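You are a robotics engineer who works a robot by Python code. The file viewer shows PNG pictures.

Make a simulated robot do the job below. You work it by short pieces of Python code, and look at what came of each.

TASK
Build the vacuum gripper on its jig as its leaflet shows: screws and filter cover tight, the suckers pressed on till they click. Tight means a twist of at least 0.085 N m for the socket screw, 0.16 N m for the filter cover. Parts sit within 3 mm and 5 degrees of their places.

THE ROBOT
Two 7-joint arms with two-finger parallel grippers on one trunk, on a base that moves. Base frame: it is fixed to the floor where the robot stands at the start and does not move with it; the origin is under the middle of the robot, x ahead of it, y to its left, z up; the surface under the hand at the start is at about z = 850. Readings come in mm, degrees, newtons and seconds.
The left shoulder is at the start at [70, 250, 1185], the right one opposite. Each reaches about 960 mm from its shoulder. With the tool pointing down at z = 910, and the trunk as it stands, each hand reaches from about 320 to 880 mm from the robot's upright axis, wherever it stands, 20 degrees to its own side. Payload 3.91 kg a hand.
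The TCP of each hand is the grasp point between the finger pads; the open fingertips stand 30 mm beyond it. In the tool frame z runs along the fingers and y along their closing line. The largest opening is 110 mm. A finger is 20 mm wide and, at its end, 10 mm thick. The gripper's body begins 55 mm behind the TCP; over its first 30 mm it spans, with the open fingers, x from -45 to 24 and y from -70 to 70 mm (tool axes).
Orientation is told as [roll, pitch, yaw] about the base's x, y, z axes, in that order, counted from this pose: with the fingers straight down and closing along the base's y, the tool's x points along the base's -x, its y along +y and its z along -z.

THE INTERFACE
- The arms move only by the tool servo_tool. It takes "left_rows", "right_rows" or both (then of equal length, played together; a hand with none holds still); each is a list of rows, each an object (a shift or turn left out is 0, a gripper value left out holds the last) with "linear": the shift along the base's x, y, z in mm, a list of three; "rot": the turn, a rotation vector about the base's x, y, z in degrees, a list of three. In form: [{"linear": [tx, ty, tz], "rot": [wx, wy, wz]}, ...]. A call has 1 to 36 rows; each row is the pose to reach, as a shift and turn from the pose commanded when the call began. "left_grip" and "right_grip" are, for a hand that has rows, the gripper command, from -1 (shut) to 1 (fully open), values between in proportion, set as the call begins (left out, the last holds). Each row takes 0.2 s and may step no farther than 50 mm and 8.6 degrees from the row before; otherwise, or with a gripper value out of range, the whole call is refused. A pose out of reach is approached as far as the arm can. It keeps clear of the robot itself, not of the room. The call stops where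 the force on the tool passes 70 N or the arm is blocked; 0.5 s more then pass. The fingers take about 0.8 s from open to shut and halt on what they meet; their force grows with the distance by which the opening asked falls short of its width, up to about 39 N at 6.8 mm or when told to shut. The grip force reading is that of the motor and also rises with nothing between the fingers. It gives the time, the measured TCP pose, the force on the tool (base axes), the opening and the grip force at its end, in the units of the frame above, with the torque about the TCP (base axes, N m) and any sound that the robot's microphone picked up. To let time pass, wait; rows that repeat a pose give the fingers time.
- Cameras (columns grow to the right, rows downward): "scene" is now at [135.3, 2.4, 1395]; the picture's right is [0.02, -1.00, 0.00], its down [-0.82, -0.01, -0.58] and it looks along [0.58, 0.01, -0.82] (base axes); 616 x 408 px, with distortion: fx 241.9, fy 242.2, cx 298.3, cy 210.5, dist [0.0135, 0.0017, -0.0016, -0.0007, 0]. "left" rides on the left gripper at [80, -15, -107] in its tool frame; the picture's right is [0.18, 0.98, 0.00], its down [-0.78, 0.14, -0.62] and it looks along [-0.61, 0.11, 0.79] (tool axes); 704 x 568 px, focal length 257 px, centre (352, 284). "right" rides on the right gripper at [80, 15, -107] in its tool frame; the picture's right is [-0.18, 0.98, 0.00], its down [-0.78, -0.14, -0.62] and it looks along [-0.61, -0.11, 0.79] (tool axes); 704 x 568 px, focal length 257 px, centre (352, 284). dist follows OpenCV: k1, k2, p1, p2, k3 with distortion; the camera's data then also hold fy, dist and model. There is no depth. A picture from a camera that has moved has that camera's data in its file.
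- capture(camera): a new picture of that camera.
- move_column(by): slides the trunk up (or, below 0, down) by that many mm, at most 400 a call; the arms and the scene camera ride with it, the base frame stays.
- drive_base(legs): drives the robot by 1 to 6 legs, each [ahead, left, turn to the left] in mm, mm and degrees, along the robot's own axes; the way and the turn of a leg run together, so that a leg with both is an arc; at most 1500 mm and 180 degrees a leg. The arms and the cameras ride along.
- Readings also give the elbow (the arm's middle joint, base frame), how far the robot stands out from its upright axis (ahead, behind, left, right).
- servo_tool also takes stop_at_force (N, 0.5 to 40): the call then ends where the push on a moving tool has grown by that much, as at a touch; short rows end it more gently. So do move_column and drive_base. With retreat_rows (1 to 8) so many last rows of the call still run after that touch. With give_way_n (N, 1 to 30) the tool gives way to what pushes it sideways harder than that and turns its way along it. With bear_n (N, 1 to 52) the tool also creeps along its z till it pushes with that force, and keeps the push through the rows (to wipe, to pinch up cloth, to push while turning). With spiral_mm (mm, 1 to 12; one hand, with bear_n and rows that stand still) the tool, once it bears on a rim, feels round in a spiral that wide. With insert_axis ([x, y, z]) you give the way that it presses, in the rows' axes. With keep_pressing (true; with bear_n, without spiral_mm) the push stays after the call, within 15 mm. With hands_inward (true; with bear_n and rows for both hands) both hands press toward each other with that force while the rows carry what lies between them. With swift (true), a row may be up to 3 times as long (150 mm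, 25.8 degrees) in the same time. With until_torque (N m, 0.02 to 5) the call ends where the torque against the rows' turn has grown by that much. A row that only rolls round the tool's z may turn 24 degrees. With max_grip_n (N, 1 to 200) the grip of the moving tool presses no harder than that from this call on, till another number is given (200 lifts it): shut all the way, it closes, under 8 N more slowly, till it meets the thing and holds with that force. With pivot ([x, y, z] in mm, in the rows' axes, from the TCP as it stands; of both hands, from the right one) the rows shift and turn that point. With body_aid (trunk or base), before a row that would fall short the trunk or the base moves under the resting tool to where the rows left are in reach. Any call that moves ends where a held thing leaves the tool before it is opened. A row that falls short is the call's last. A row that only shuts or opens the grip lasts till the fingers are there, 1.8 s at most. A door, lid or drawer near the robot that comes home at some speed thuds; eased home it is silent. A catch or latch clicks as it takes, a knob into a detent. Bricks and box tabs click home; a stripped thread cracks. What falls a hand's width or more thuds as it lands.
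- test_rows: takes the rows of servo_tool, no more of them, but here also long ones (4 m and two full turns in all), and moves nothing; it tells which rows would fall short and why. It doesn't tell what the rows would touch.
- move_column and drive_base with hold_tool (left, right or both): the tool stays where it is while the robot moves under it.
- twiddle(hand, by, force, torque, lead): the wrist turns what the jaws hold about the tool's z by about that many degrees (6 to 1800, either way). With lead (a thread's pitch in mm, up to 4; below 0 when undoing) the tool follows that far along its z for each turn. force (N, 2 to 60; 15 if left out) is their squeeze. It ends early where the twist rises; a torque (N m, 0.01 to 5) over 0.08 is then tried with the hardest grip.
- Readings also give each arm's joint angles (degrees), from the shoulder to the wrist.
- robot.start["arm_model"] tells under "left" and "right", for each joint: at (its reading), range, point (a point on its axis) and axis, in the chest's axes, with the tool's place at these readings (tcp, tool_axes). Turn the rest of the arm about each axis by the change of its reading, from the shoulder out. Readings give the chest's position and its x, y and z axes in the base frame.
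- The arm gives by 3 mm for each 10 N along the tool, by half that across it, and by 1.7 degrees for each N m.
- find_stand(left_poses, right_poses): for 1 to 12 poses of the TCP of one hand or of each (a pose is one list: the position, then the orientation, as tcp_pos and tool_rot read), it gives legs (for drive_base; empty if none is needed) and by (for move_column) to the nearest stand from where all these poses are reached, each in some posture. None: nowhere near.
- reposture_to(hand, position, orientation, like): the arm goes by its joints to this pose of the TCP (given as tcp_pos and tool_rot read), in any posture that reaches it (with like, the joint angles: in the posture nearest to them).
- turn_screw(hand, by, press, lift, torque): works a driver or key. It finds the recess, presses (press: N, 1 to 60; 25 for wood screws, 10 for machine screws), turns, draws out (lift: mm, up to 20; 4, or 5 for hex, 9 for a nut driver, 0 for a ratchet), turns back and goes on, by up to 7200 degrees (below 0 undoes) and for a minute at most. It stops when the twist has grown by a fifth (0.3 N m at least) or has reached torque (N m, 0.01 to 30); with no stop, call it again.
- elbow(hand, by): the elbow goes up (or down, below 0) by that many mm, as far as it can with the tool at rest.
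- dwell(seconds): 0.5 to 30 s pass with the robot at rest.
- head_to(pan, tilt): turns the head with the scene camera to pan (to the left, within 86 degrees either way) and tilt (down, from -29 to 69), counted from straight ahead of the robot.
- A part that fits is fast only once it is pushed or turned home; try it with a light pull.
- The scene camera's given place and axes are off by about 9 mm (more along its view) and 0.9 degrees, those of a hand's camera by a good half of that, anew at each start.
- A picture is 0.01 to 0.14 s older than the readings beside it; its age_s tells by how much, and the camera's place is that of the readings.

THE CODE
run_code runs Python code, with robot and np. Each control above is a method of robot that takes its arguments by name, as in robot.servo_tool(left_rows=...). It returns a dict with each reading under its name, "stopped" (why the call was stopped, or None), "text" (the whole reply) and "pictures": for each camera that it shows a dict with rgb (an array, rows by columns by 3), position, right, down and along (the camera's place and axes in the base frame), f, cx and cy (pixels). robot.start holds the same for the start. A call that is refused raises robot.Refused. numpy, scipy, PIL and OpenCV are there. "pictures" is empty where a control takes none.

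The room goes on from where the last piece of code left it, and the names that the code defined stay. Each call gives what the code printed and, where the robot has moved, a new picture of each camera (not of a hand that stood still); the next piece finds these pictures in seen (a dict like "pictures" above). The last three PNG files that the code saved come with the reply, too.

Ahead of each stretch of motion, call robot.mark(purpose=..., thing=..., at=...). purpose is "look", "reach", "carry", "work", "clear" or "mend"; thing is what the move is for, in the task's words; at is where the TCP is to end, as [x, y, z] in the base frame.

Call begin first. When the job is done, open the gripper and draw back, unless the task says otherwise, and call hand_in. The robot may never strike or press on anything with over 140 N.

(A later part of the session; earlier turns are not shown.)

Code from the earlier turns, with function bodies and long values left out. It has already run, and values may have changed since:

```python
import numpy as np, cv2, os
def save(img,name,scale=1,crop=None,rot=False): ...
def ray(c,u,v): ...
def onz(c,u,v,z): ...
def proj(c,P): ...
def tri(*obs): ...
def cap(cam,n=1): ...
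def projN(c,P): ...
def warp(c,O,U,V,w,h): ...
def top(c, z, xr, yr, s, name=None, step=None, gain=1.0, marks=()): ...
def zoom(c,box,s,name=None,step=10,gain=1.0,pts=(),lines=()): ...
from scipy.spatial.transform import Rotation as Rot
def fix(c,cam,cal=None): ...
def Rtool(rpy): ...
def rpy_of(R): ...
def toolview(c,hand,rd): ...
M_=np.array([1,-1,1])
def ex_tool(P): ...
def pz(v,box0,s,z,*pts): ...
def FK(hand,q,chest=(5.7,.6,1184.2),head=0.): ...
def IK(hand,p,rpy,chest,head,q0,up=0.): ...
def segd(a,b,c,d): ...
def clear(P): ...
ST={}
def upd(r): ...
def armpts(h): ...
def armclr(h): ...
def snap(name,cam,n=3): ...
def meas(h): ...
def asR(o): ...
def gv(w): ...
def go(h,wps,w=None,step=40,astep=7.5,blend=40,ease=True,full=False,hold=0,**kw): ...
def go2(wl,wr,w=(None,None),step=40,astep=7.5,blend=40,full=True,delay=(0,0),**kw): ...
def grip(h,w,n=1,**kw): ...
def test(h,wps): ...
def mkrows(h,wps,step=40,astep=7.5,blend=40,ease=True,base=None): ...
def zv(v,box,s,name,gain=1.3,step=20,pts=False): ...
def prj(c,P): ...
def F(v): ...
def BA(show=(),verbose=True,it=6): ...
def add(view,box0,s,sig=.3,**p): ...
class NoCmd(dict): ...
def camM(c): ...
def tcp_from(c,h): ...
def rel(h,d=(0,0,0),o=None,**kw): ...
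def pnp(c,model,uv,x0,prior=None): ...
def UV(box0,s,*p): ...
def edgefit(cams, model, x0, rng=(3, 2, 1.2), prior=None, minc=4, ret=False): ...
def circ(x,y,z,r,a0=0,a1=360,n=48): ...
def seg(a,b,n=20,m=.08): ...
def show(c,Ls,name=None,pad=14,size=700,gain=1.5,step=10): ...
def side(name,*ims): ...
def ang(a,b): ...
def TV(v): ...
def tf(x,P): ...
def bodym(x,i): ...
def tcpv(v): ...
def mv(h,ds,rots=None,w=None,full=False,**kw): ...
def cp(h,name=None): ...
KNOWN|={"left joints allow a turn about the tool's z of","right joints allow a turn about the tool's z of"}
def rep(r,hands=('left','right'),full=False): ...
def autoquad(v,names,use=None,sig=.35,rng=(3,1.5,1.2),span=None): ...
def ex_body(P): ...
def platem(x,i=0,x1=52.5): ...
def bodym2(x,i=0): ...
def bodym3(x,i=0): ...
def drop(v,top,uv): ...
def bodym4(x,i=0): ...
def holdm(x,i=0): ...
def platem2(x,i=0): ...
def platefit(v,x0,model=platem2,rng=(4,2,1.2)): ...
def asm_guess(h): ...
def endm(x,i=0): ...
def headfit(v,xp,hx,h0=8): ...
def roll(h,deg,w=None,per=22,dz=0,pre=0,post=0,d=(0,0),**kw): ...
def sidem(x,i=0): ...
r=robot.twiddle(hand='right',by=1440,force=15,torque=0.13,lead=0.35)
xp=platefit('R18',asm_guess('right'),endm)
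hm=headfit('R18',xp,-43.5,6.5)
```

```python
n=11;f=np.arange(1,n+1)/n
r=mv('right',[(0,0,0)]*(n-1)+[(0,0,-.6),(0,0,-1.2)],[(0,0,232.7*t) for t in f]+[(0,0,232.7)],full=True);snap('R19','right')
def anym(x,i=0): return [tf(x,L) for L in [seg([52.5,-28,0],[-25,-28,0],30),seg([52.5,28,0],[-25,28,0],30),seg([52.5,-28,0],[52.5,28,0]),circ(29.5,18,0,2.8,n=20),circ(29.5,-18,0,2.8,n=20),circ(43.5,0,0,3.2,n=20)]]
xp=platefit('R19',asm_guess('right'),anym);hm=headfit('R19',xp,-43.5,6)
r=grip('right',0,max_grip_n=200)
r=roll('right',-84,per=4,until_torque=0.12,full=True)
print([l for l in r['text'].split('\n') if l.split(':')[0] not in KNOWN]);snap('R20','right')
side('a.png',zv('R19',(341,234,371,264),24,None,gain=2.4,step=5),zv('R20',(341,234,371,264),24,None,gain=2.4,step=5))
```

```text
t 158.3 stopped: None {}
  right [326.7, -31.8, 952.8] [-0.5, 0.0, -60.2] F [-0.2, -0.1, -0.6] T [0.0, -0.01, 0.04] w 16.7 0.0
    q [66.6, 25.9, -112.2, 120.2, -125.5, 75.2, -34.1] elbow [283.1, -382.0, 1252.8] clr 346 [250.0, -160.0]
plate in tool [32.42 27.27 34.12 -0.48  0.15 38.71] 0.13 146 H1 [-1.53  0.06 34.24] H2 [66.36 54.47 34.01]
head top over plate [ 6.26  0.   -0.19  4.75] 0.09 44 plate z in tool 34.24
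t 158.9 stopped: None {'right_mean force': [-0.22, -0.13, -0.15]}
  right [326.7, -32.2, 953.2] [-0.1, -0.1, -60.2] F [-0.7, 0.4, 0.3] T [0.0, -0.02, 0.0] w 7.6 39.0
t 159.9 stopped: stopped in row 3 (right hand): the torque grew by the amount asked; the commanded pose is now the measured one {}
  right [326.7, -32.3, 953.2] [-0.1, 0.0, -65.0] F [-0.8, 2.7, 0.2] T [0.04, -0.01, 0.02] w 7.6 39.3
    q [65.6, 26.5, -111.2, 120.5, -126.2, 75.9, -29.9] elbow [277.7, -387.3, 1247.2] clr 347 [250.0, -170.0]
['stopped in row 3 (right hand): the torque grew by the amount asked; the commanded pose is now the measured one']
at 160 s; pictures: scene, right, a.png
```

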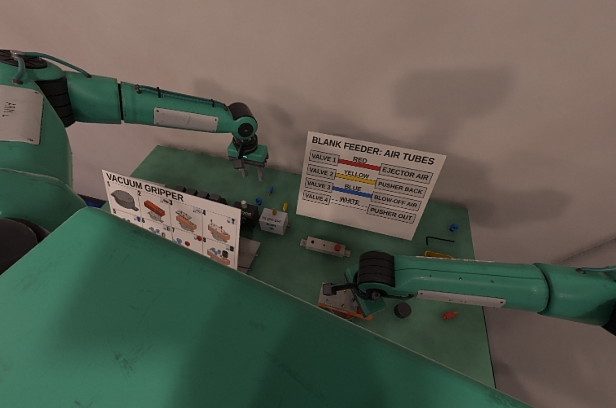

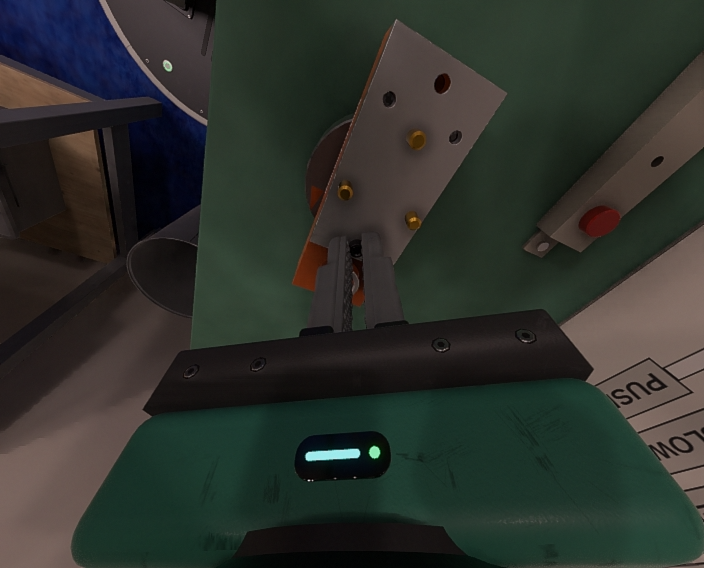

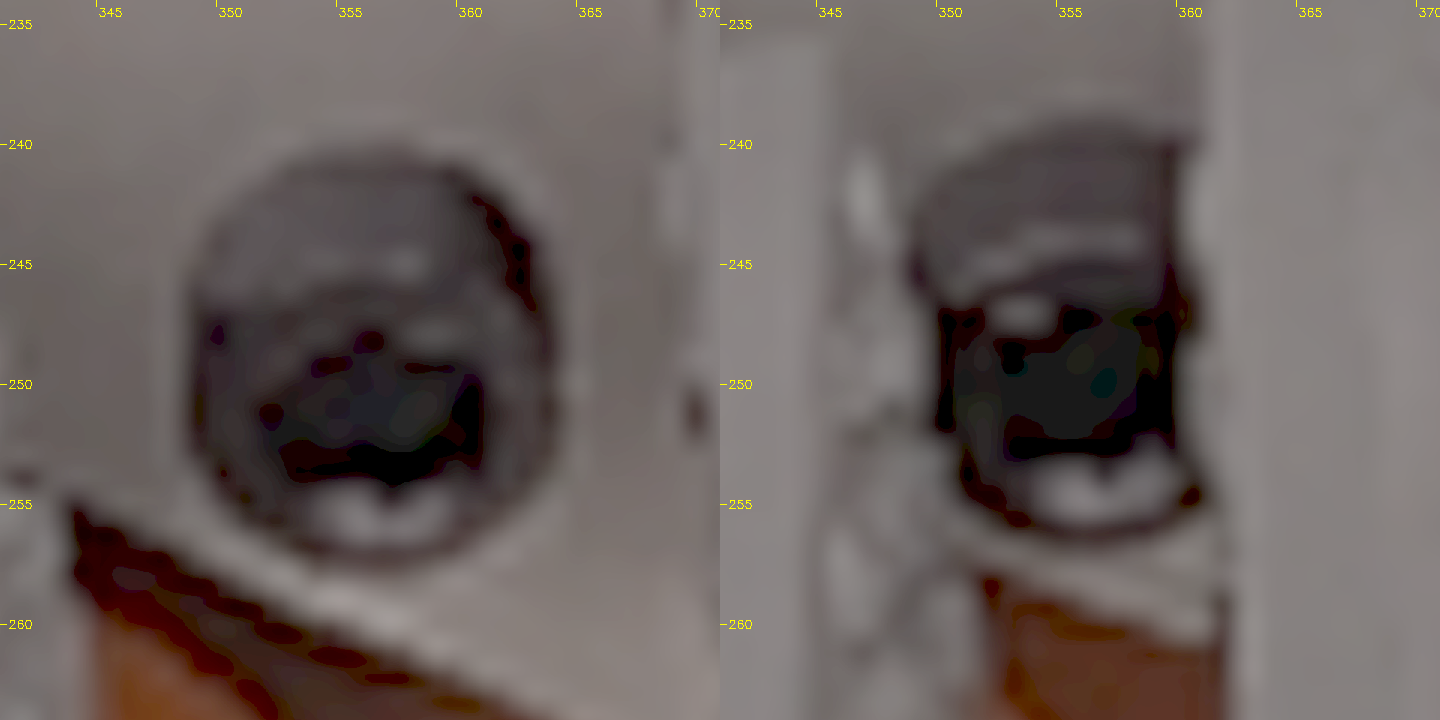

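```python
r=roll('right',-30,per=1.5,until_torque=0.15,post=1);snap('R21','right')
xp=platefit('R21',asm_guess('right'),anym)
```

```text
t 160.9 stopped: stopped in row 3 (right hand): the torque grew by the amount asked; the commanded pose is now the measured one {}
  right [326.7, -32.3, 953.2] [0.0, 0.2, -66.1] F [-1.1, 2.9, 0.2] T [0.08, -0.03, 0.05] w 7.6 38.7
plate in tool [35.32 24.11 35.08 -0.31 -0.13 33.49] 0.19 146 H1 [-0.96  0.11 34.98] H2 [71.6  48.11 35.17]
at 161 s; pictures: scene
```

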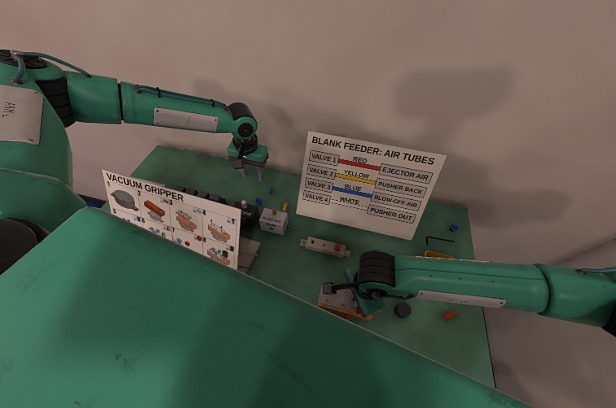

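```python
def ex_tool(P):
    o=[(P['g1']-P['g4']*M_)/.05,(P['g2']-P['g3']*M_)/.05,(P['g1']-P['g2'])[[0,2]]/.05,(P['um']-P['up']*M_)/.1,(P['tFm']-P['tFp']*M_)/.1,(P['tBm']-P['tBp']*M_)/.1,
       (P['tFp']-P['tBp']*[-1,1,1])/[2,.3,.3],(P['tFp']-[9.5,55,29])/[2,.7,2],[(P['holdFL'][2]-871.5)/.3,(P['H1'][2]-911.7)/.3]]
    return np.concatenate(o)
EXTRA=[ex_tool,ex_body];old=F('RT')['position'],F('LT')['position']
BA(['tFp','tBp','scr1','red','H1','H2','RING','sBhole','filtTop','footC']);print(F('RT')['position']-old[0],F('LT')['position']-old[1])
for v,m,x0 in (('R15',endm,[-44,.85,33.5,0,0,178.8]),('R17',sidem,[0,43.2,33.6,0,0,90]),('R19',anym,[33.6,27.3,32.4,0,0,38.7])): platefit(v,x0,m)
robot.mark(purpose="clear",thing="socket screw",at=[326.7,-32.3,990])
r=grip('right',20)
robot.mark(purpose="reach",thing="second socket screw",at=[519.4,94.7,902])
r=go('right',[([326.7,-32.3,995],None),([519.4,94.5,985],-99),([519.4,94.5,916],None)],step=32,blend=30,full=True);cp('right','R22')
def holdm1(x,i=0): return [tf(x,L) for L in [seg([65.4,-18,0],[65.4,18,0]),seg([65.4,-18,0],[56,-18,0],10),seg([65.4,18,0],[56,18,0],10),circ(x[6],x[7],-5.5,x[8],90,270,20),circ(x[6],x[7],0,x[8],-90,90,20),circ(5.3,0,0,3.3,n=20)]]
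xh,e,n=edgefit([TV('R22')],holdm1,[-45,0,44.5,0,0,.2,45.3,0,4.7],rng=(4,2,1.2),prior=[5,5,2,.1,.1,2,1,1,.5]);print(xh,e,n,tf(xh,np.array([xh[6],xh[7],0])))
side('a.png',show(TV('R22'),holdm1(xh),size=800,step=20,gain=1.8))
```

```text
left [-0.57 -0.32  5.49  0.15 -0.08  0.02] +- [0.25 0.4  0.34 0.06 0.05 0.04]
right [-2.43  0.81  1.36 -0.74 -0.19 -0.15] +- [0.24 0.43 0.39 0.07 0.06 0.05]
L1:0.27 R1:0.20 L3:0.10 L5:0.18 L6:0.19 L7:0.22 L9:0.14 R2:0.20
tFp [ 9.   55.17 28.21] [0.55 0.43 1.05]
tBp [-9.84 55.49 28.03] [0.69 0.45 1.07]
scr1 [519.26  94.75 876.98] [0.31 0.28 0.35]
red [506.06  10.96 880.54] [0.33 0.28 0.36]
H1 [326.38 -32.76 911.61] [0.38 0.48 0.27]
H2 [340.69  53.28 911.59] [0.35 0.38 0.33]
RING [321.07 -64.03 920.59] [0.4  0.79 0.76]
sBhole [673.3  311.96 868.44] [0.4  0.4  0.56]
filtTop [830.12 415.   883.04] [0.38 0.4  0.54]
footC [507.86 275.29 852.29] [0.38 0.52 0.76]
[-0.07  0.04 -1.61] [-0.08 -0.05 -1.6 ]
plate in tool [-45.17   0.91  33.51  -0.04   0.23 178.71] 0.16 119 H1 [-1.68 -0.06 33.68] H2 [-88.66   1.89  33.33]
plate in tool [-1.08 43.24 33.7  -0.03  0.07 89.94] 0.09 166 H1 [-1.13 -0.26 33.75] H2 [-1.04 86.74 33.64]
plate in tool [32.35 27.28 32.37 -0.28  0.02 38.7 ] 0.15 146 H1 [-1.6   0.08 32.38] H2 [66.3  54.48 32.35]
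t 161.5 stopped: None {'right_mean force': [-0.22, 0.76, -0.55]}
  right [327.3, -33.4, 954.0] [-0.1, 0.2, -66.6] F [-0.3, -0.5, 0.8] T [-0.03, -0.04, 0.05] w 19.4 0.1
t 164.5 stopped: None {}
  right [518.4, 95.5, 914.3] [0.2, -0.3, -98.9] F [-0.6, -0.3, 0.5] T [-0.01, 0.01, -0.02] w 19.4 0.0
    q [61.2, 0.2, -99.6, 77.3, -117.2, 75.7, -15.7] elbow [348.6, -218.2, 1207.9] clr 194 [210.0, -160.0]
  cam-tcp [517.93  96.99 915.9 ] [ -0.02  -0.28 -98.94]
[-46.52   0.6   43.46  -0.01   1.01   0.32  45.5   -0.08   4.6 ] 0.09 109 [-1.03  0.78 42.65]
box0 (297, 189) s 7
at 165 s; pictures: scene, right, a.png
```

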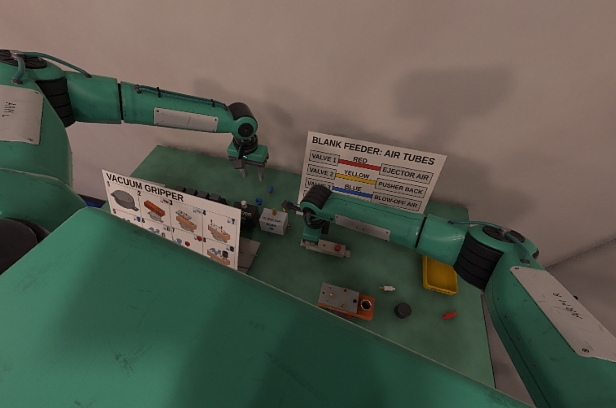

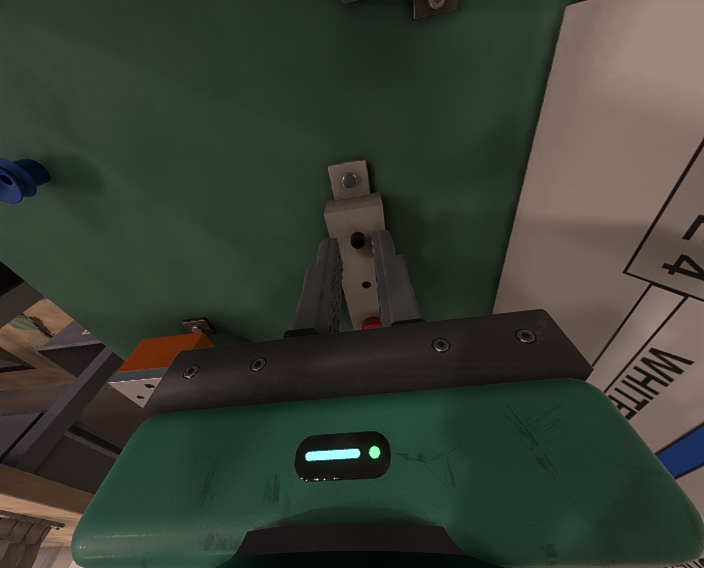

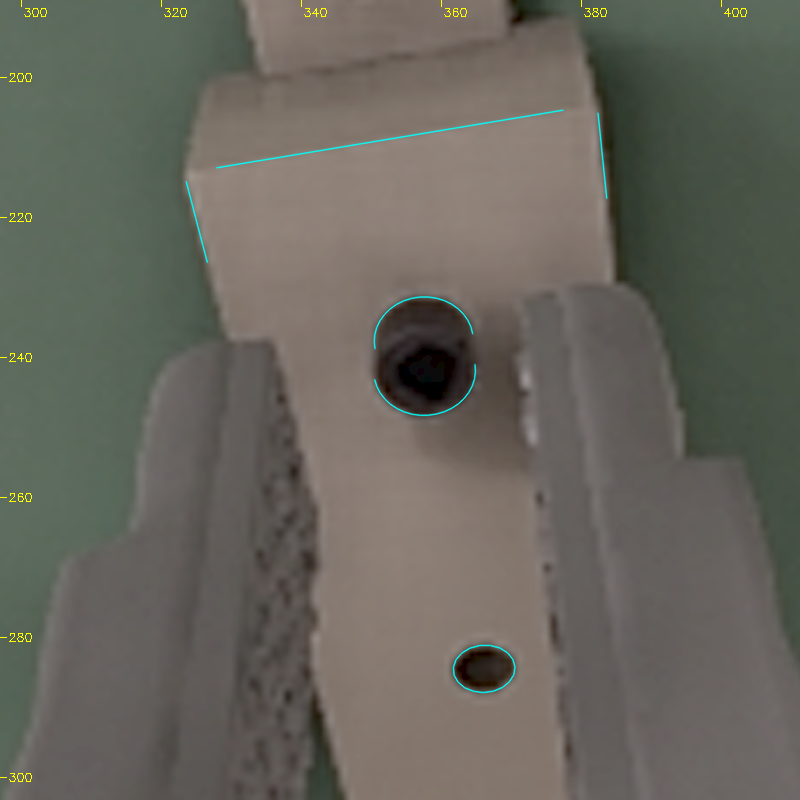

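```python
r=mv('right',[(.8,-.2,-z) for z in (3,6,8.5,10,11.5,13,14.5,16,17.5)],stop_at_force=2.5)
assert r['stopped'] and r['right_tcp_pos'][2]<904.5
r=grip('right',0);snap('R23','right')
assert 6.5<r['right_grip_width']<10
robot.mark(purpose="carry",thing="second socket screw",at=[340.6,53.1,957])
p,R=meas('right')
r=go('right',[(p+[0,0,45],None),(p+[0,0,100],None),([340.9,53,1002],-99),([340.9,53,976],None)],step=30,blend=30,full=True);cp('right','R24')
def m2(x,i=0): return [tf(x,L) for L in [seg([52.5,-28,0],[25,-28,0],16),seg([52.5,28,0],[15,28,0],20),seg([52.5,-28,0],[52.5,28,0],30),circ(43.5,0,0,3.2,-100,100,n=14),seg([52.5,-28,40],[52.5,28,40],30)]]
xp=platefit('R24',asm_guess('right'),m2)
side('a.png',show(TV('R24'),m2(xp)+[circ(-.9,-.2,45,2.8),circ(-.9,-.2,24.5,4.6)],size=1100,step=20,pad=8,gain=1.8))
```

```text
t 166.7 stopped: stopped in row 8 (right hand): the force on the tool changed by as much as was asked; the commanded pose now lies on the row's line, as far along as the tool got {}
  right [519.8, 93.8, 902.4] [0.0, -0.3, -98.7] F [0.3, 0.4, 0.7] T [0.01, 0.01, -0.02] w 19.4 0.0
t 167.2 stopped: None {'right_mean force': [-0.04, 0.03, 0.26]}
  right [519.4, 95.3, 901.3] [-0.1, -0.3, -98.9] F [0.0, 0.2, -0.3] T [0.01, -0.01, 0.01] w 8.3 39.0
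t 170.0 stopped: None {}
  right [341.2, 51.8, 975.1] [0.0, 0.3, -98.7] F [-0.2, -0.3, 0.3] T [-0.02, -0.02, -0.01] w 8.3 39.3
    q [61.6, 14.9, -103.9, 116.1, -124.5, 84.3, 7.5] elbow [311.5, -315.6, 1214.1] clr 270 [200.0, -210.0]
  cam-tcp [339.67  53.08 976.83] [  0.04   0.33 -98.91]
plate in tool [-43.7   -1.4   55.11   0.03  -0.44   0.85] 0.1 116 H1 [-87.19  -2.05  54.78] H2 [-0.21 -0.76 55.45]
box0 (300, 170) s 10
at 170 s; pictures: scene, right, a.png
```

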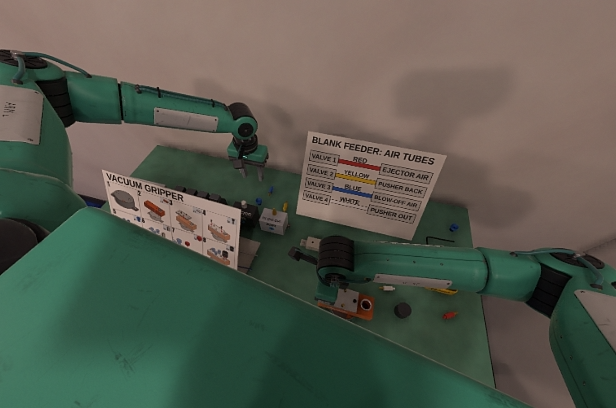

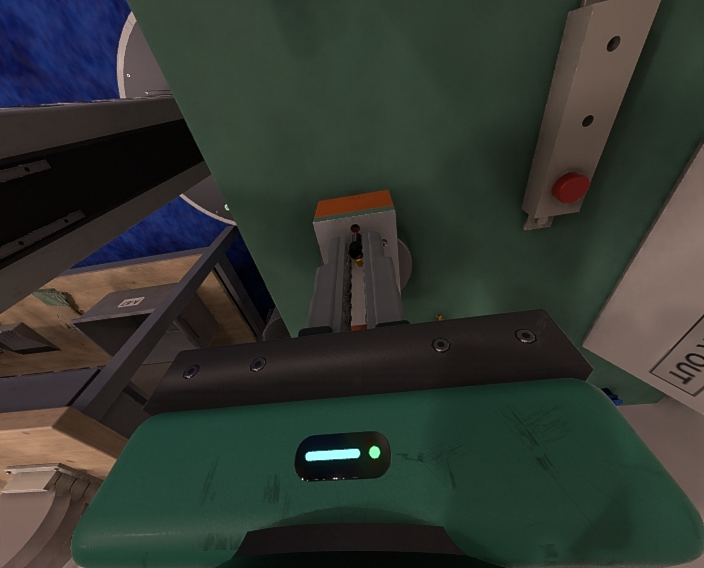

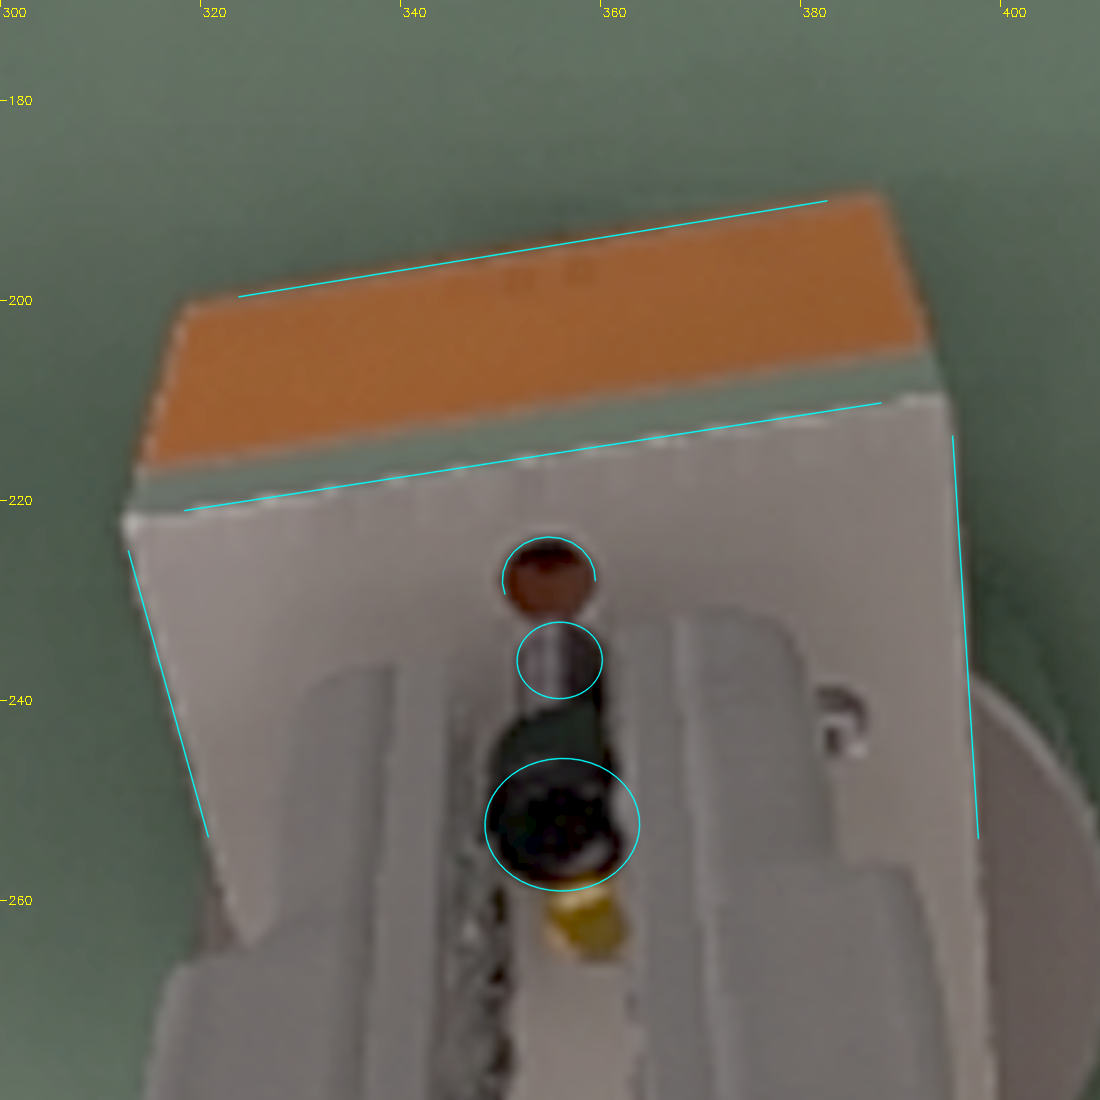

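```python
r=mv('right',[(-.3,.45,-z) for z in (3,6,8,10,12,14,16,18,19.5,21,22.5,24,25.5)],stop_at_force=2.5);cp('right','R25')
def m3(x,i=0): return [tf(x,L) for L in [seg([52.5,-28,0],[30,-28,0],16),seg([52.5,28,0],[30,28,0],16),seg([52.5,-28,0],[52.5,-15,0],10),seg([52.5,15,0],[52.5,28,0],10),seg([52.5,-28,40],[52.5,28,40],30),seg([52.5,-28,8],[52.5,28,8],30),seg([52.5,-28,8],[52.5,-28,40],10),seg([52.5,28,8],[52.5,28,40],10)]]
def asm_guess(h):
    p,R=meas(h);Rp=Rtool([0,0,-99.1]);return np.r_[R.T@(np.array([333.7,10.1,920.5])-p),Rot.from_matrix(R.T@Rp).as_euler('xyz',degrees=True)]
xp=platefit('R25',asm_guess('right'),m3,rng=(2.5,1.5,1.2))
side('a.png',show(TV('R25'),m3(xp),size=900,step=20,pad=8,gain=1.8))
# size of the near barb
xq=platefit('R17',[-1.08,43.24,33.7,0,0,89.94],sidem)
print(edgefit([TV('R17')],lambda x,i:[tf(xq,circ(x[0],x[1],-8,x[2],-20,200,24))],[21.5,0,4],rng=(1.5,1.2)))
```

```text
t 172.9 stopped: stopped in row 12 (right hand): the force on the tool changed by as much as was asked; the commanded pose now lies on the row's line, as far along as the tool got {}
  right [340.9, 53.2, 955.9] [0.0, 0.3, -98.7] F [-0.9, -1.2, 0.0] T [-0.01, 0.06, -0.01] w 8.2 39.1
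  cam-tcp [339.28  53.94 957.75] [  0.14   0.16 -98.92]
plate in tool [-44.02  -0.6   35.34   0.26  -0.53   0.6 ] 0.08 138 H1 [-87.52  -1.06  34.94] H2 [-0.53 -0.14 35.74]
box0 (300, 176) s 8
plate in tool [-1.08 43.24 33.7  -0.03  0.07 89.94] 0.09 166 H1 [-1.13 -0.26 33.75] H2 [-1.04 86.74 33.64]
(array([21.93,  0.42,  3.78]), 0.09, 24)
at 173 s; pictures: scene, right, a.png
```

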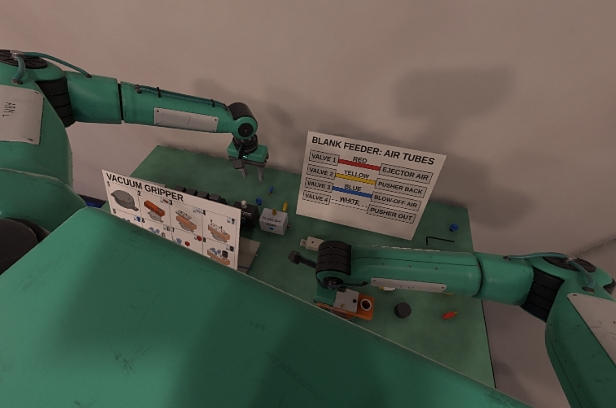

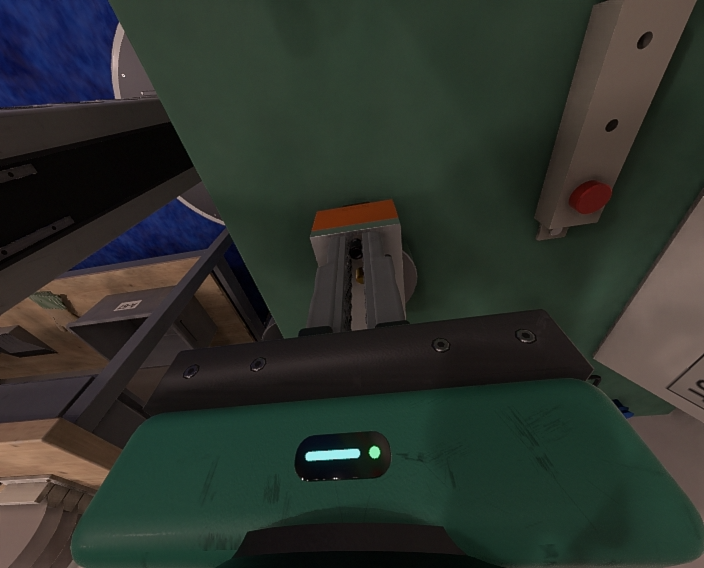

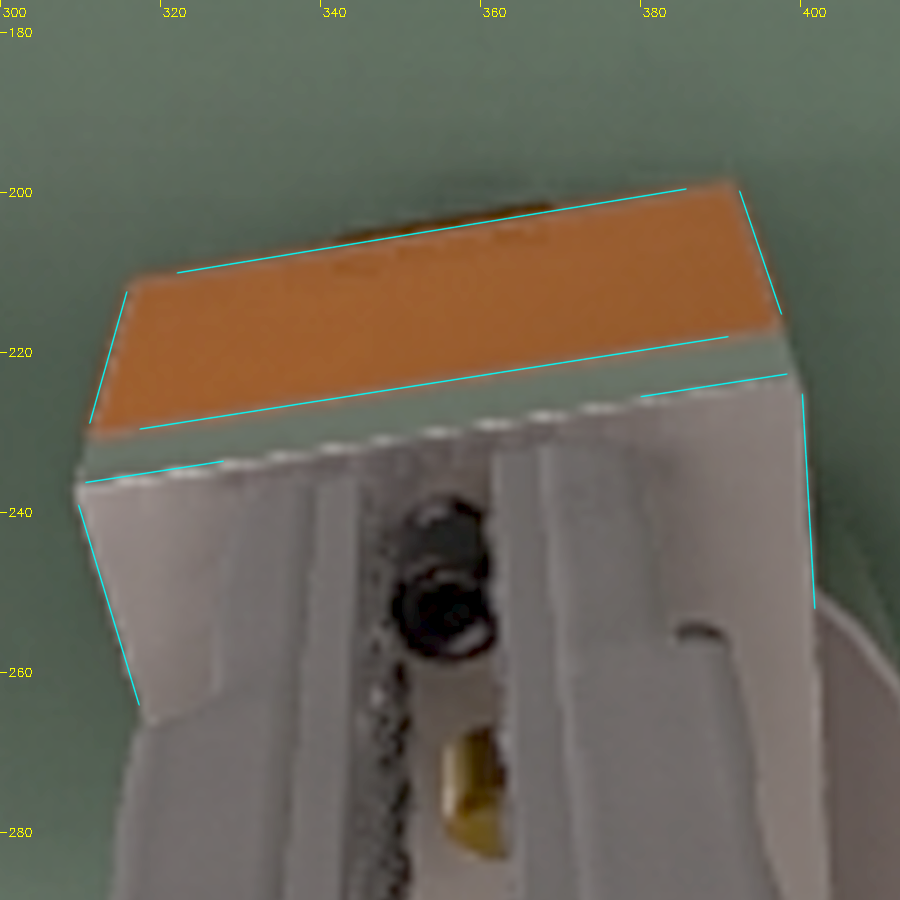

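```python
import io,contextlib
def quiet(f,*a,**k):
    with contextlib.redirect_stdout(io.StringIO()): return f(*a,**k)
def line(r,h='right'): print(r['clock'],(r['stopped'] or '')[:70],r[h+'_tcp_pos'],r[h+'_tool_rot'][2],'F',r[h+'_ft_force'],'Tz',r[h+'_ft_torque'][2],'w',r[h+'_grip_width'],{k:v for k,v in r.items() if 'sound' in k or 'heard' in k})
def strokes(n,dz=-.2,gn=15,ut=.09):
    for i in range(n):
        r=quiet(roll,'right',-59-ST['right_tool_rot'][2],w=15.5,pre=1,per=21)
        if r['stopped']: line(r);return r
        r=quiet(roll,'right',-80,w=0,pre=1,per=21,dz=dz,max_grip_n=gn,until_torque=ut);line(r)
        if r['stopped'] or np.linalg.norm(r['right_ft_force'])>9 or r['right_grip_width']<6: return r
    return r
robot.mark(purpose="work",thing="second socket screw",at=[340.6,53.3,952])
r=roll('right',-40,dz=-.6,per=14)
r=strokes(4);snap('R26','right')
zv('R26',(300,190,420,300),8,'a.png',gain=1.8)
```

```text
t 173.8 stopped: None {}
  right [341.1, 53.1, 955.8] [-0.1, 0.2, -138.9] F [-1.4, 2.3, 1.6] T [0.03, -0.01, -0.01] w 8.2 39.0
177.5  [340.3, 53.2, 956.3] -139.1 F [-1.8, -0.4, -0.1] Tz -0.01 w 8.7 {}
181.1  [340.2, 53.5, 956.3] -139.3 F [-1.5, -0.1, 0.5] Tz 0.01 w 8.8 {}
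184.3  [340.2, 53.6, 956.1] -138.7 F [-0.2, 1.7, 1.3] Tz 0.01 w 8.8 {}
187.8  [340.5, 53.6, 954.2] -139.1 F [-0.9, 4.0, -0.4] Tz -0.02 w 8.7 {}
at 188 s; pictures: scene, right, a.png
```

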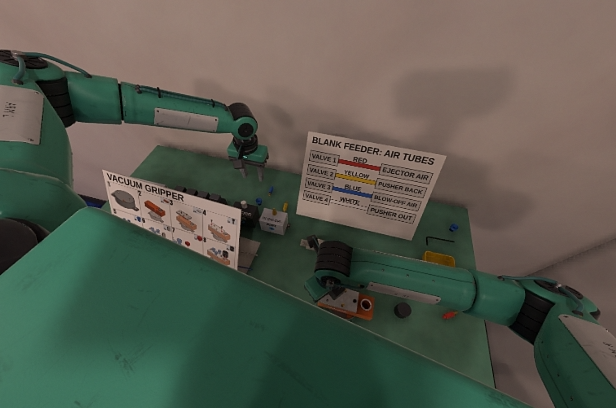

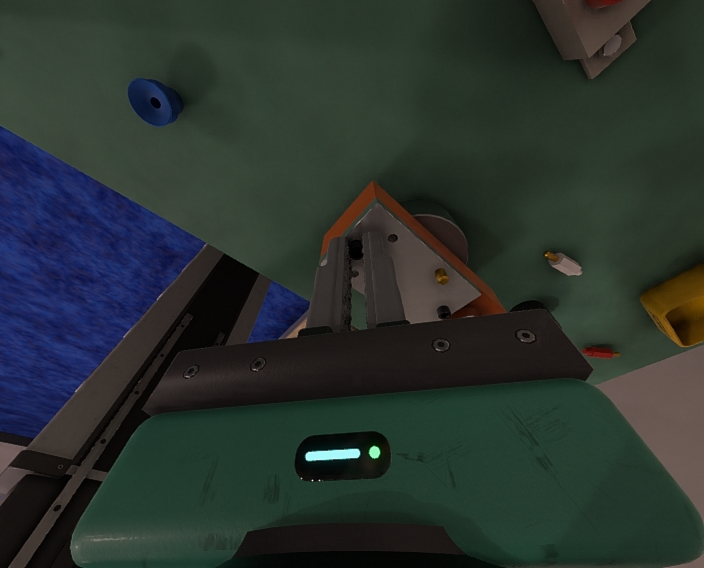

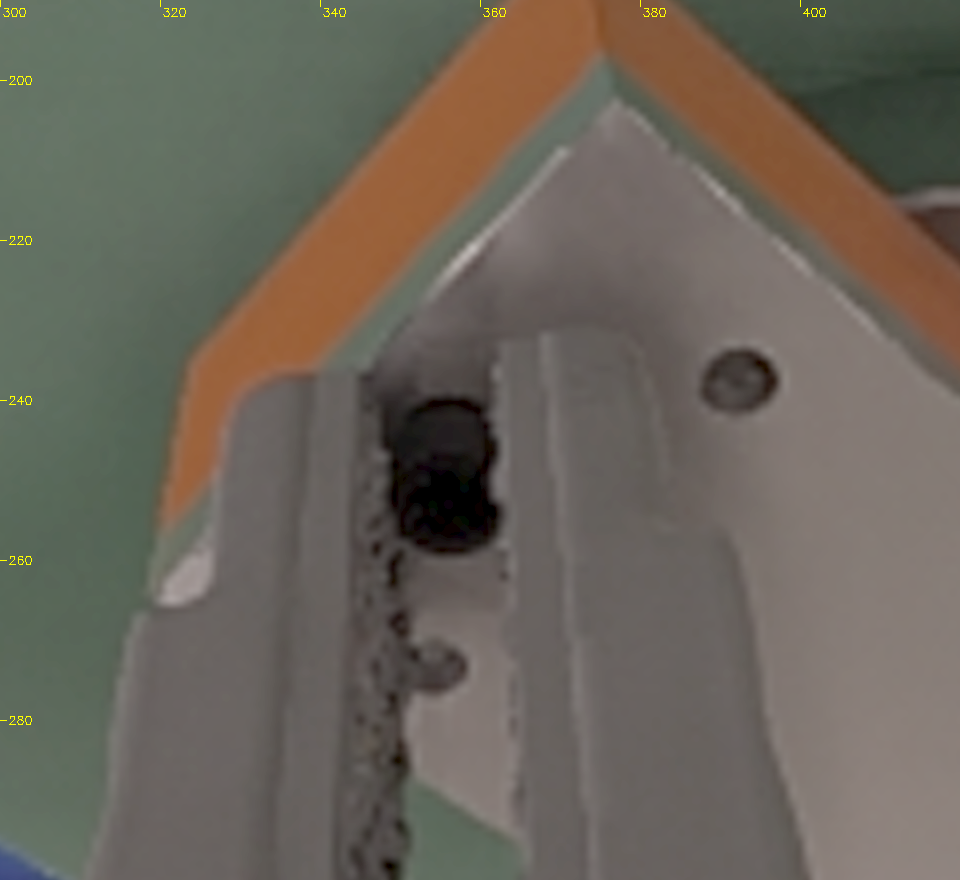

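```python
def m4(x,i=0): return [tf(x,L) for L in [seg([52.5,28,0],[-52.5,28,0],40),seg([52.5,0,0],[52.5,28,0],16),seg([52.5,-28,40],[52.5,28,40],30),seg([52.5,28,40],[-40,28,40],30),circ(29.5,18,0,2.8,n=20),seg([-52.5,10,0],[-52.5,28,0],10),seg([52.5,-28,8],[52.5,-28,40],10)]]
def chk(v):
    xp=platefit(v,asm_guess('right'),m4,rng=(2.5,1.5,1.2));return xp,headfit(v,xp,43.5,xp[2]-25)
xp,hm=chk('R26')
r=strokes(8,dz=-.18);snap('R27','right');xp,hm=chk('R27')
side('a.png',show(TV('R27'),m4(xp)+hm,size=900,step=20,pad=8,gain=1.8))
```

```text
plate in tool [-34.27  27.3   34.08   0.04   0.09 -39.37] 0.1 162 H1 [-67.9   54.89  34.14] H2 [-0.64 -0.3  34.01]
head top over plate [9.67 0.   0.06 5.24] 0.25 39 plate z in tool 34.01
191.4  [340.4, 53.6, 953.5] -138.9 F [-0.7, 2.5, 0.7] Tz 0.0 w 9.0 {}
195.0  [340.2, 53.7, 954.1] -139.3 F [-1.5, 1.3, 1.7] Tz 0.04 w 8.5 {}
198.6  [340.6, 53.8, 953.3] -138.7 F [-0.3, 2.5, -0.3] Tz 0.01 w 8.6 {}
202.1  [340.3, 54.1, 953.3] -139.1 F [0.0, 1.8, 1.6] Tz 0.01 w 8.9 {}
205.7  [339.9, 53.2, 953.1] -139.0 F [-1.5, 3.1, 0.2] Tz -0.01 w 8.6 {}
209.4  [339.9, 53.3, 953.5] -139.0 F [-0.6, 1.8, 3.5] Tz 0.01 w 8.2 {}
213.0  [340.2, 53.4, 953.0] -139.2 F [-1.2, 2.6, 0.4] Tz -0.01 w 9.1 {}
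216.4  [339.5, 54.0, 953.8] -138.9 F [-0.5, 0.8, 2.0] Tz -0.01 w 8.8 {}
plate in tool [-33.1   28.43  31.64   2.27   0.24 -39.09] 0.1 153 H1 [-66.86  55.86  31.83] H2 [ 0.66  1.   31.46]
head top over plate [ 9.17  0.   -1.2   4.7 ] 0.27 44 plate z in tool 31.46
box0 (311, 156) s 5
at 216 s; pictures: scene, a.png
```

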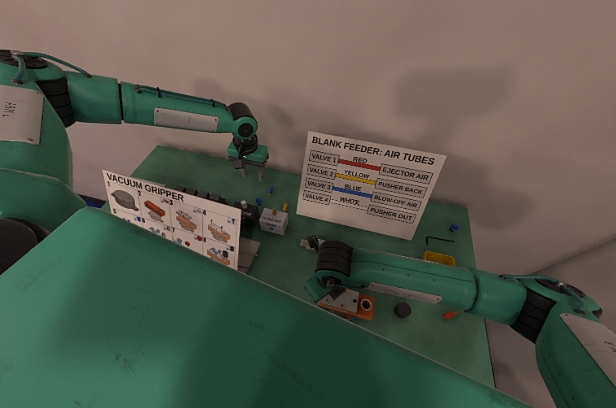

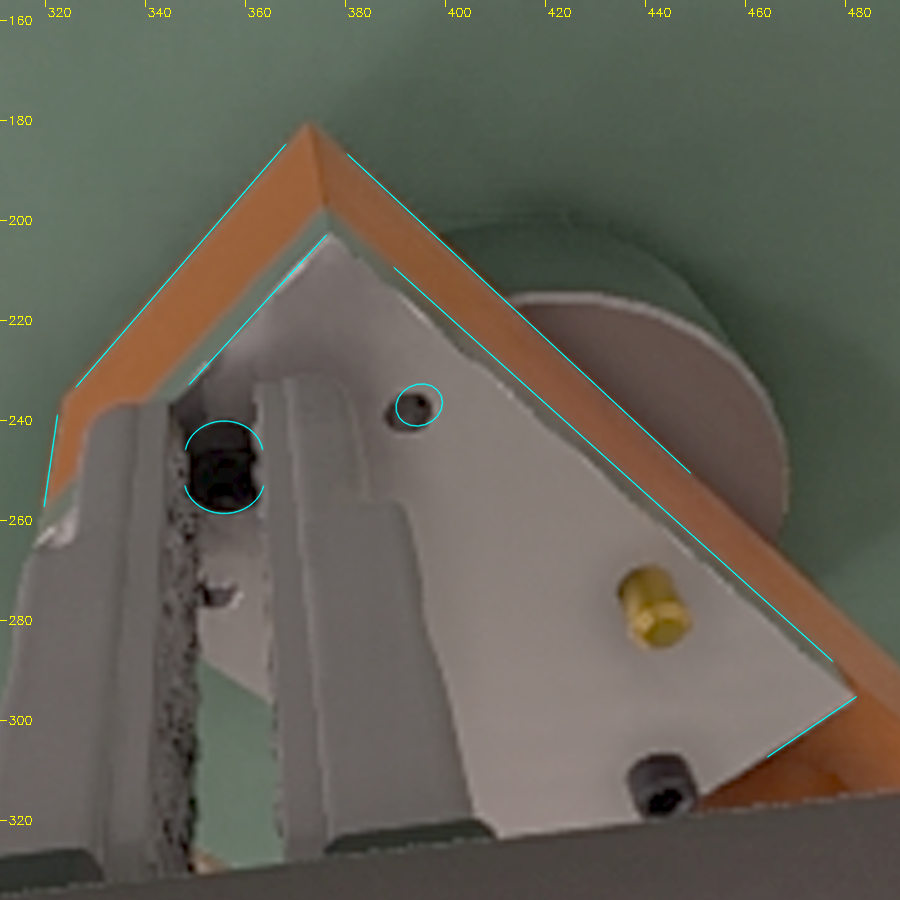

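```python
def chk(v,z=32.5):
    xp=platefit(v,[-34.3,27.3,z,0,0,ST['right_tool_rot'][2]+99.7],m4,rng=(1.5,1.2,1.2));return xp,headfit(v,xp,43.5,xp[2]-25)
xp,hm=chk('R27')
r=strokes(13,dz=-.08);snap('R28','right');xp,hm=chk('R28',31.7)
side('a.png',show(TV('R28'),m4(xp)+hm,size=900,step=20,pad=8,gain=1.8))
```

```text
plate in tool [-34.32  27.23  32.85  -0.11  -0.01 -39.16] 0.12 162 H1 [-68.05  54.7   32.83] H2 [-0.59 -0.24 32.86]
head top over plate [ 8.48  0.   -0.14  4.79] 0.25 43 plate z in tool 32.86
220.2  [340.1, 53.6, 951.7] -138.9 F [-2.0, 2.3, -0.4] Tz 0.02 w 8.3 {}
223.7  [340.2, 53.0, 953.0] -138.7 F [-0.5, 1.8, 0.8] Tz 0.02 w 9.0 {}
227.2  [339.8, 53.8, 953.6] -139.4 F [0.6, 3.9, -0.2] Tz -0.01 w 8.7 {}
231.0  [340.6, 53.0, 952.0] -138.8 F [0.5, 3.6, -0.5] Tz 0.0 w 8.5 {}
234.7  [340.5, 52.9, 952.4] -139.4 F [1.3, 2.1, -0.2] Tz -0.01 w 8.9 {}
238.1  [339.5, 53.6, 953.0] -138.6 F [1.3, 1.4, 2.0] Tz 0.02 w 8.9 {}
241.7  [339.6, 53.4, 953.2] -138.8 F [-0.7, 2.5, 1.0] Tz -0.01 w 8.4 {}
245.2  [340.4, 53.3, 952.9] -139.2 F [-0.7, -1.6, 2.1] Tz -0.03 w 8.8 {}
248.8  [338.8, 52.0, 952.8] -139.2 F [0.6, 2.4, 1.5] Tz 0.03 w 9.2 {}
252.3  [340.3, 54.1, 951.8] -138.9 F [0.6, -1.1, 0.3] Tz -0.03 w 8.3 {}
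256.2 stopped in row 5 (right hand): the torque grew by the amount asked; th [340.1, 54.0, 951.9] -125.4 F [-0.2, -0.6, 0.6] Tz 0.0 w 8.9 {}
plate in tool [-35.84  26.83  31.98  -1.25   0.01 -26.24] 0.11 74 H1 [-74.86  46.06  31.99] H2 [ 3.18  7.6  31.98]
head top over plate [ 6.07 -0.    0.34  4.41] 0.21 29 plate z in tool 31.98
box0 (307, 160) s 5
at 256 s; pictures: scene, right, a.png
```

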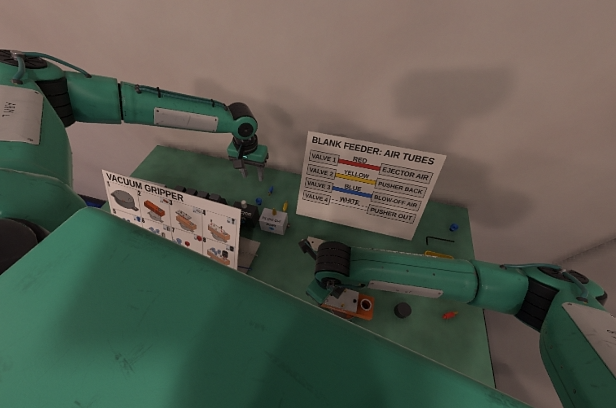

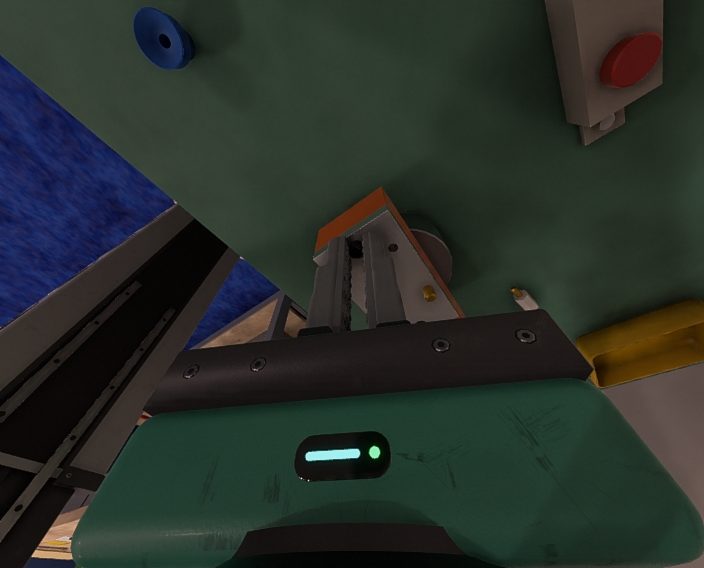

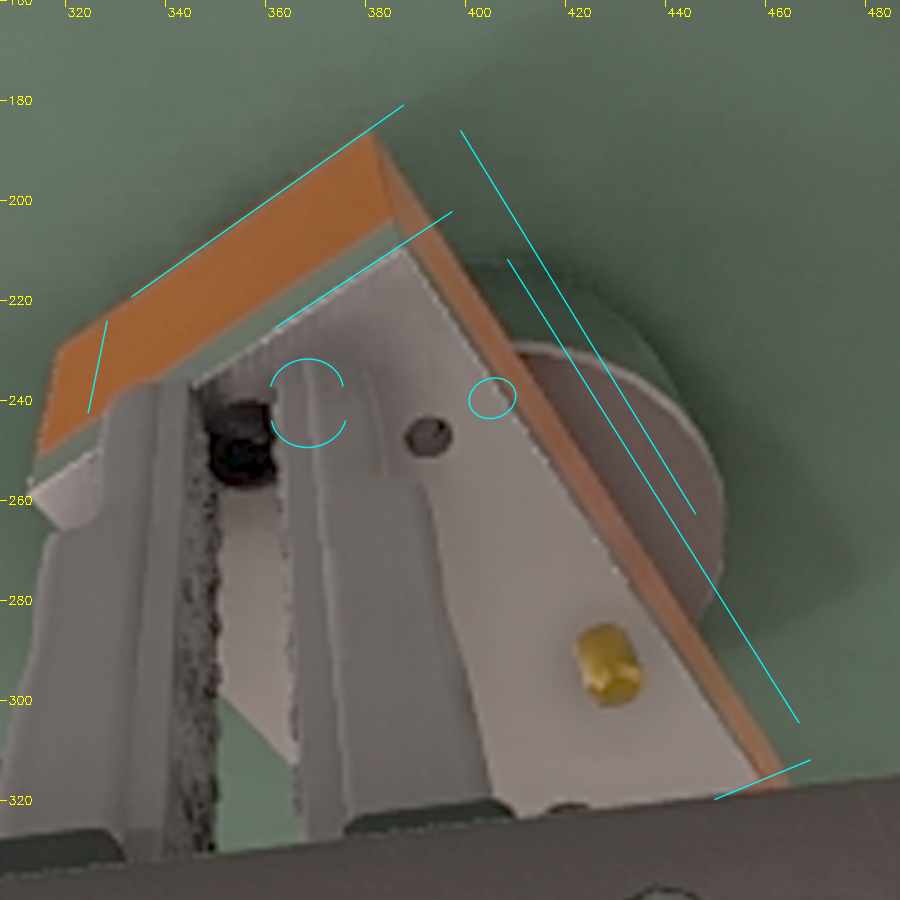

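```python
def chk(v,z=32):
    a=ST['right_tool_rot'][2]+99.7
    xp=platefit(v,[-.6-43.5*np.cos(np.radians(a)),-.25-43.5*np.sin(np.radians(a)),z,0,0,a],m4,rng=(1.5,1.2,1.2));return xp,headfit(v,xp,43.5,6)
chk('R28')
r=roll('right',-65-ST['right_tool_rot'][2],w=15.5,pre=1,per=21)
r=grip('right',0,max_grip_n=200)
r=roll('right',-68,per=2,until_torque=0.15,post=1);snap('R29','right')
side('a.png',zv('R28',(330,225,385,280),14,None,gain=2.2,step=5),zv('R29',(330,225,385,280),14,None,gain=2.2,step=5))
```

```text
plate in tool [-39.77  18.66  31.78   0.04   0.08 -25.85] 0.09 158 H1 [-78.92  37.62  31.83] H2 [-0.62 -0.31 31.72]
head top over plate [ 6.83  0.   -0.02  4.71] 0.17 41 plate z in tool 31.72
t 257.9 stopped: None {}
  right [339.8, 54.4, 951.8] [0.2, 0.0, -64.4] F [-0.7, -0.2, 0.3] T [-0.04, -0.02, 0.02] w 15.6 0.1
t 258.4 stopped: None {'right_mean force': [-0.29, 0.34, -0.15]}
  right [340.2, 54.2, 952.0] [0.1, 0.0, -64.3] F [0.4, 0.3, 0.4] T [0.02, -0.04, 0.07] w 8.3 38.9
t 268.4 stopped: None {}
  right [340.3, 54.1, 952.0] [0.5, 0.0, -132.4] F [-1.0, -1.2, 0.0] T [-0.01, 0.12, 0.08] w 8.3 38.4
at 268 s; pictures: scene, right, a.png
```

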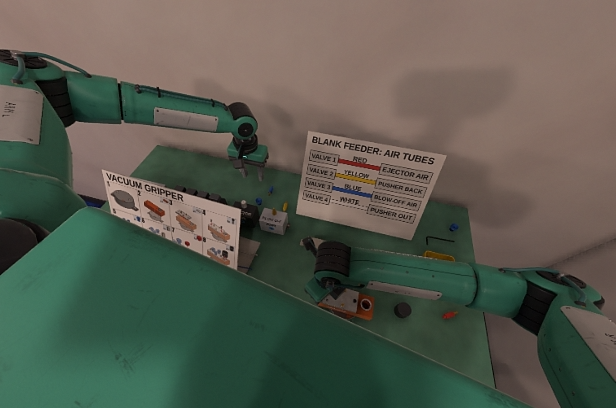

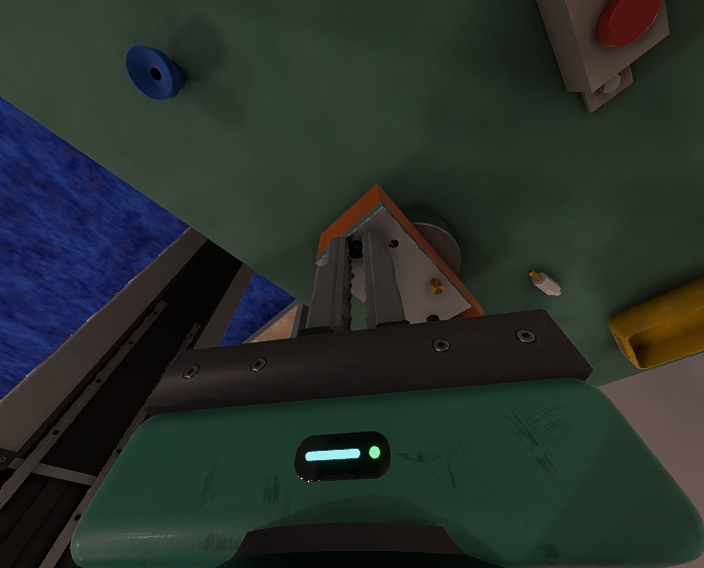

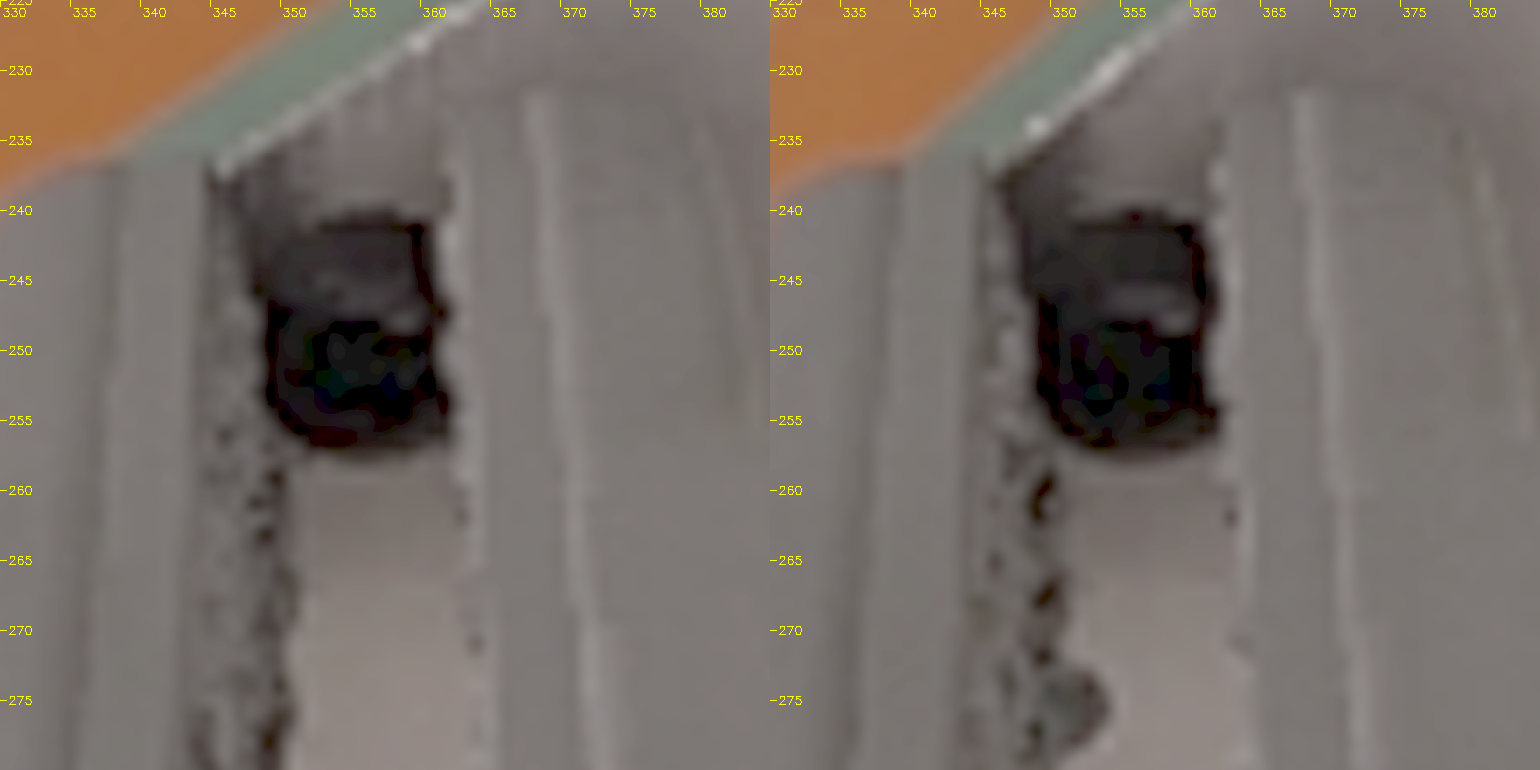

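```python
r=roll('right',-62-ST['right_tool_rot'][2],w=15.5,pre=1,per=21);snap('R30','right')
r=roll('right',-74,w=0,pre=1,per=4,until_torque=0.14);snap('R31','right')
side('a.png',zv('R30',(330,225,385,280),14,None,gain=2.2,step=5),zv('R31',(330,225,385,280),14,None,gain=2.2,step=5))
```

```text
t 270.7 stopped: None {}
  right [341.2, 52.2, 952.0] [0.2, 0.0, -62.2] F [-0.3, -0.2, -0.1] T [-0.02, -0.02, -0.01] w 15.4 0.0
t 273.4 stopped: stopped in row 7 (right hand): the torque grew by the amount asked; the commanded pose is now the measured one {}
  right [341.4, 52.7, 952.1] [0.1, -0.1, -77.3] F [-0.7, 1.2, -0.3] T [0.0, -0.03, 0.01] w 8.4 39.0
at 273 s; pictures: scene, right, a.png
```

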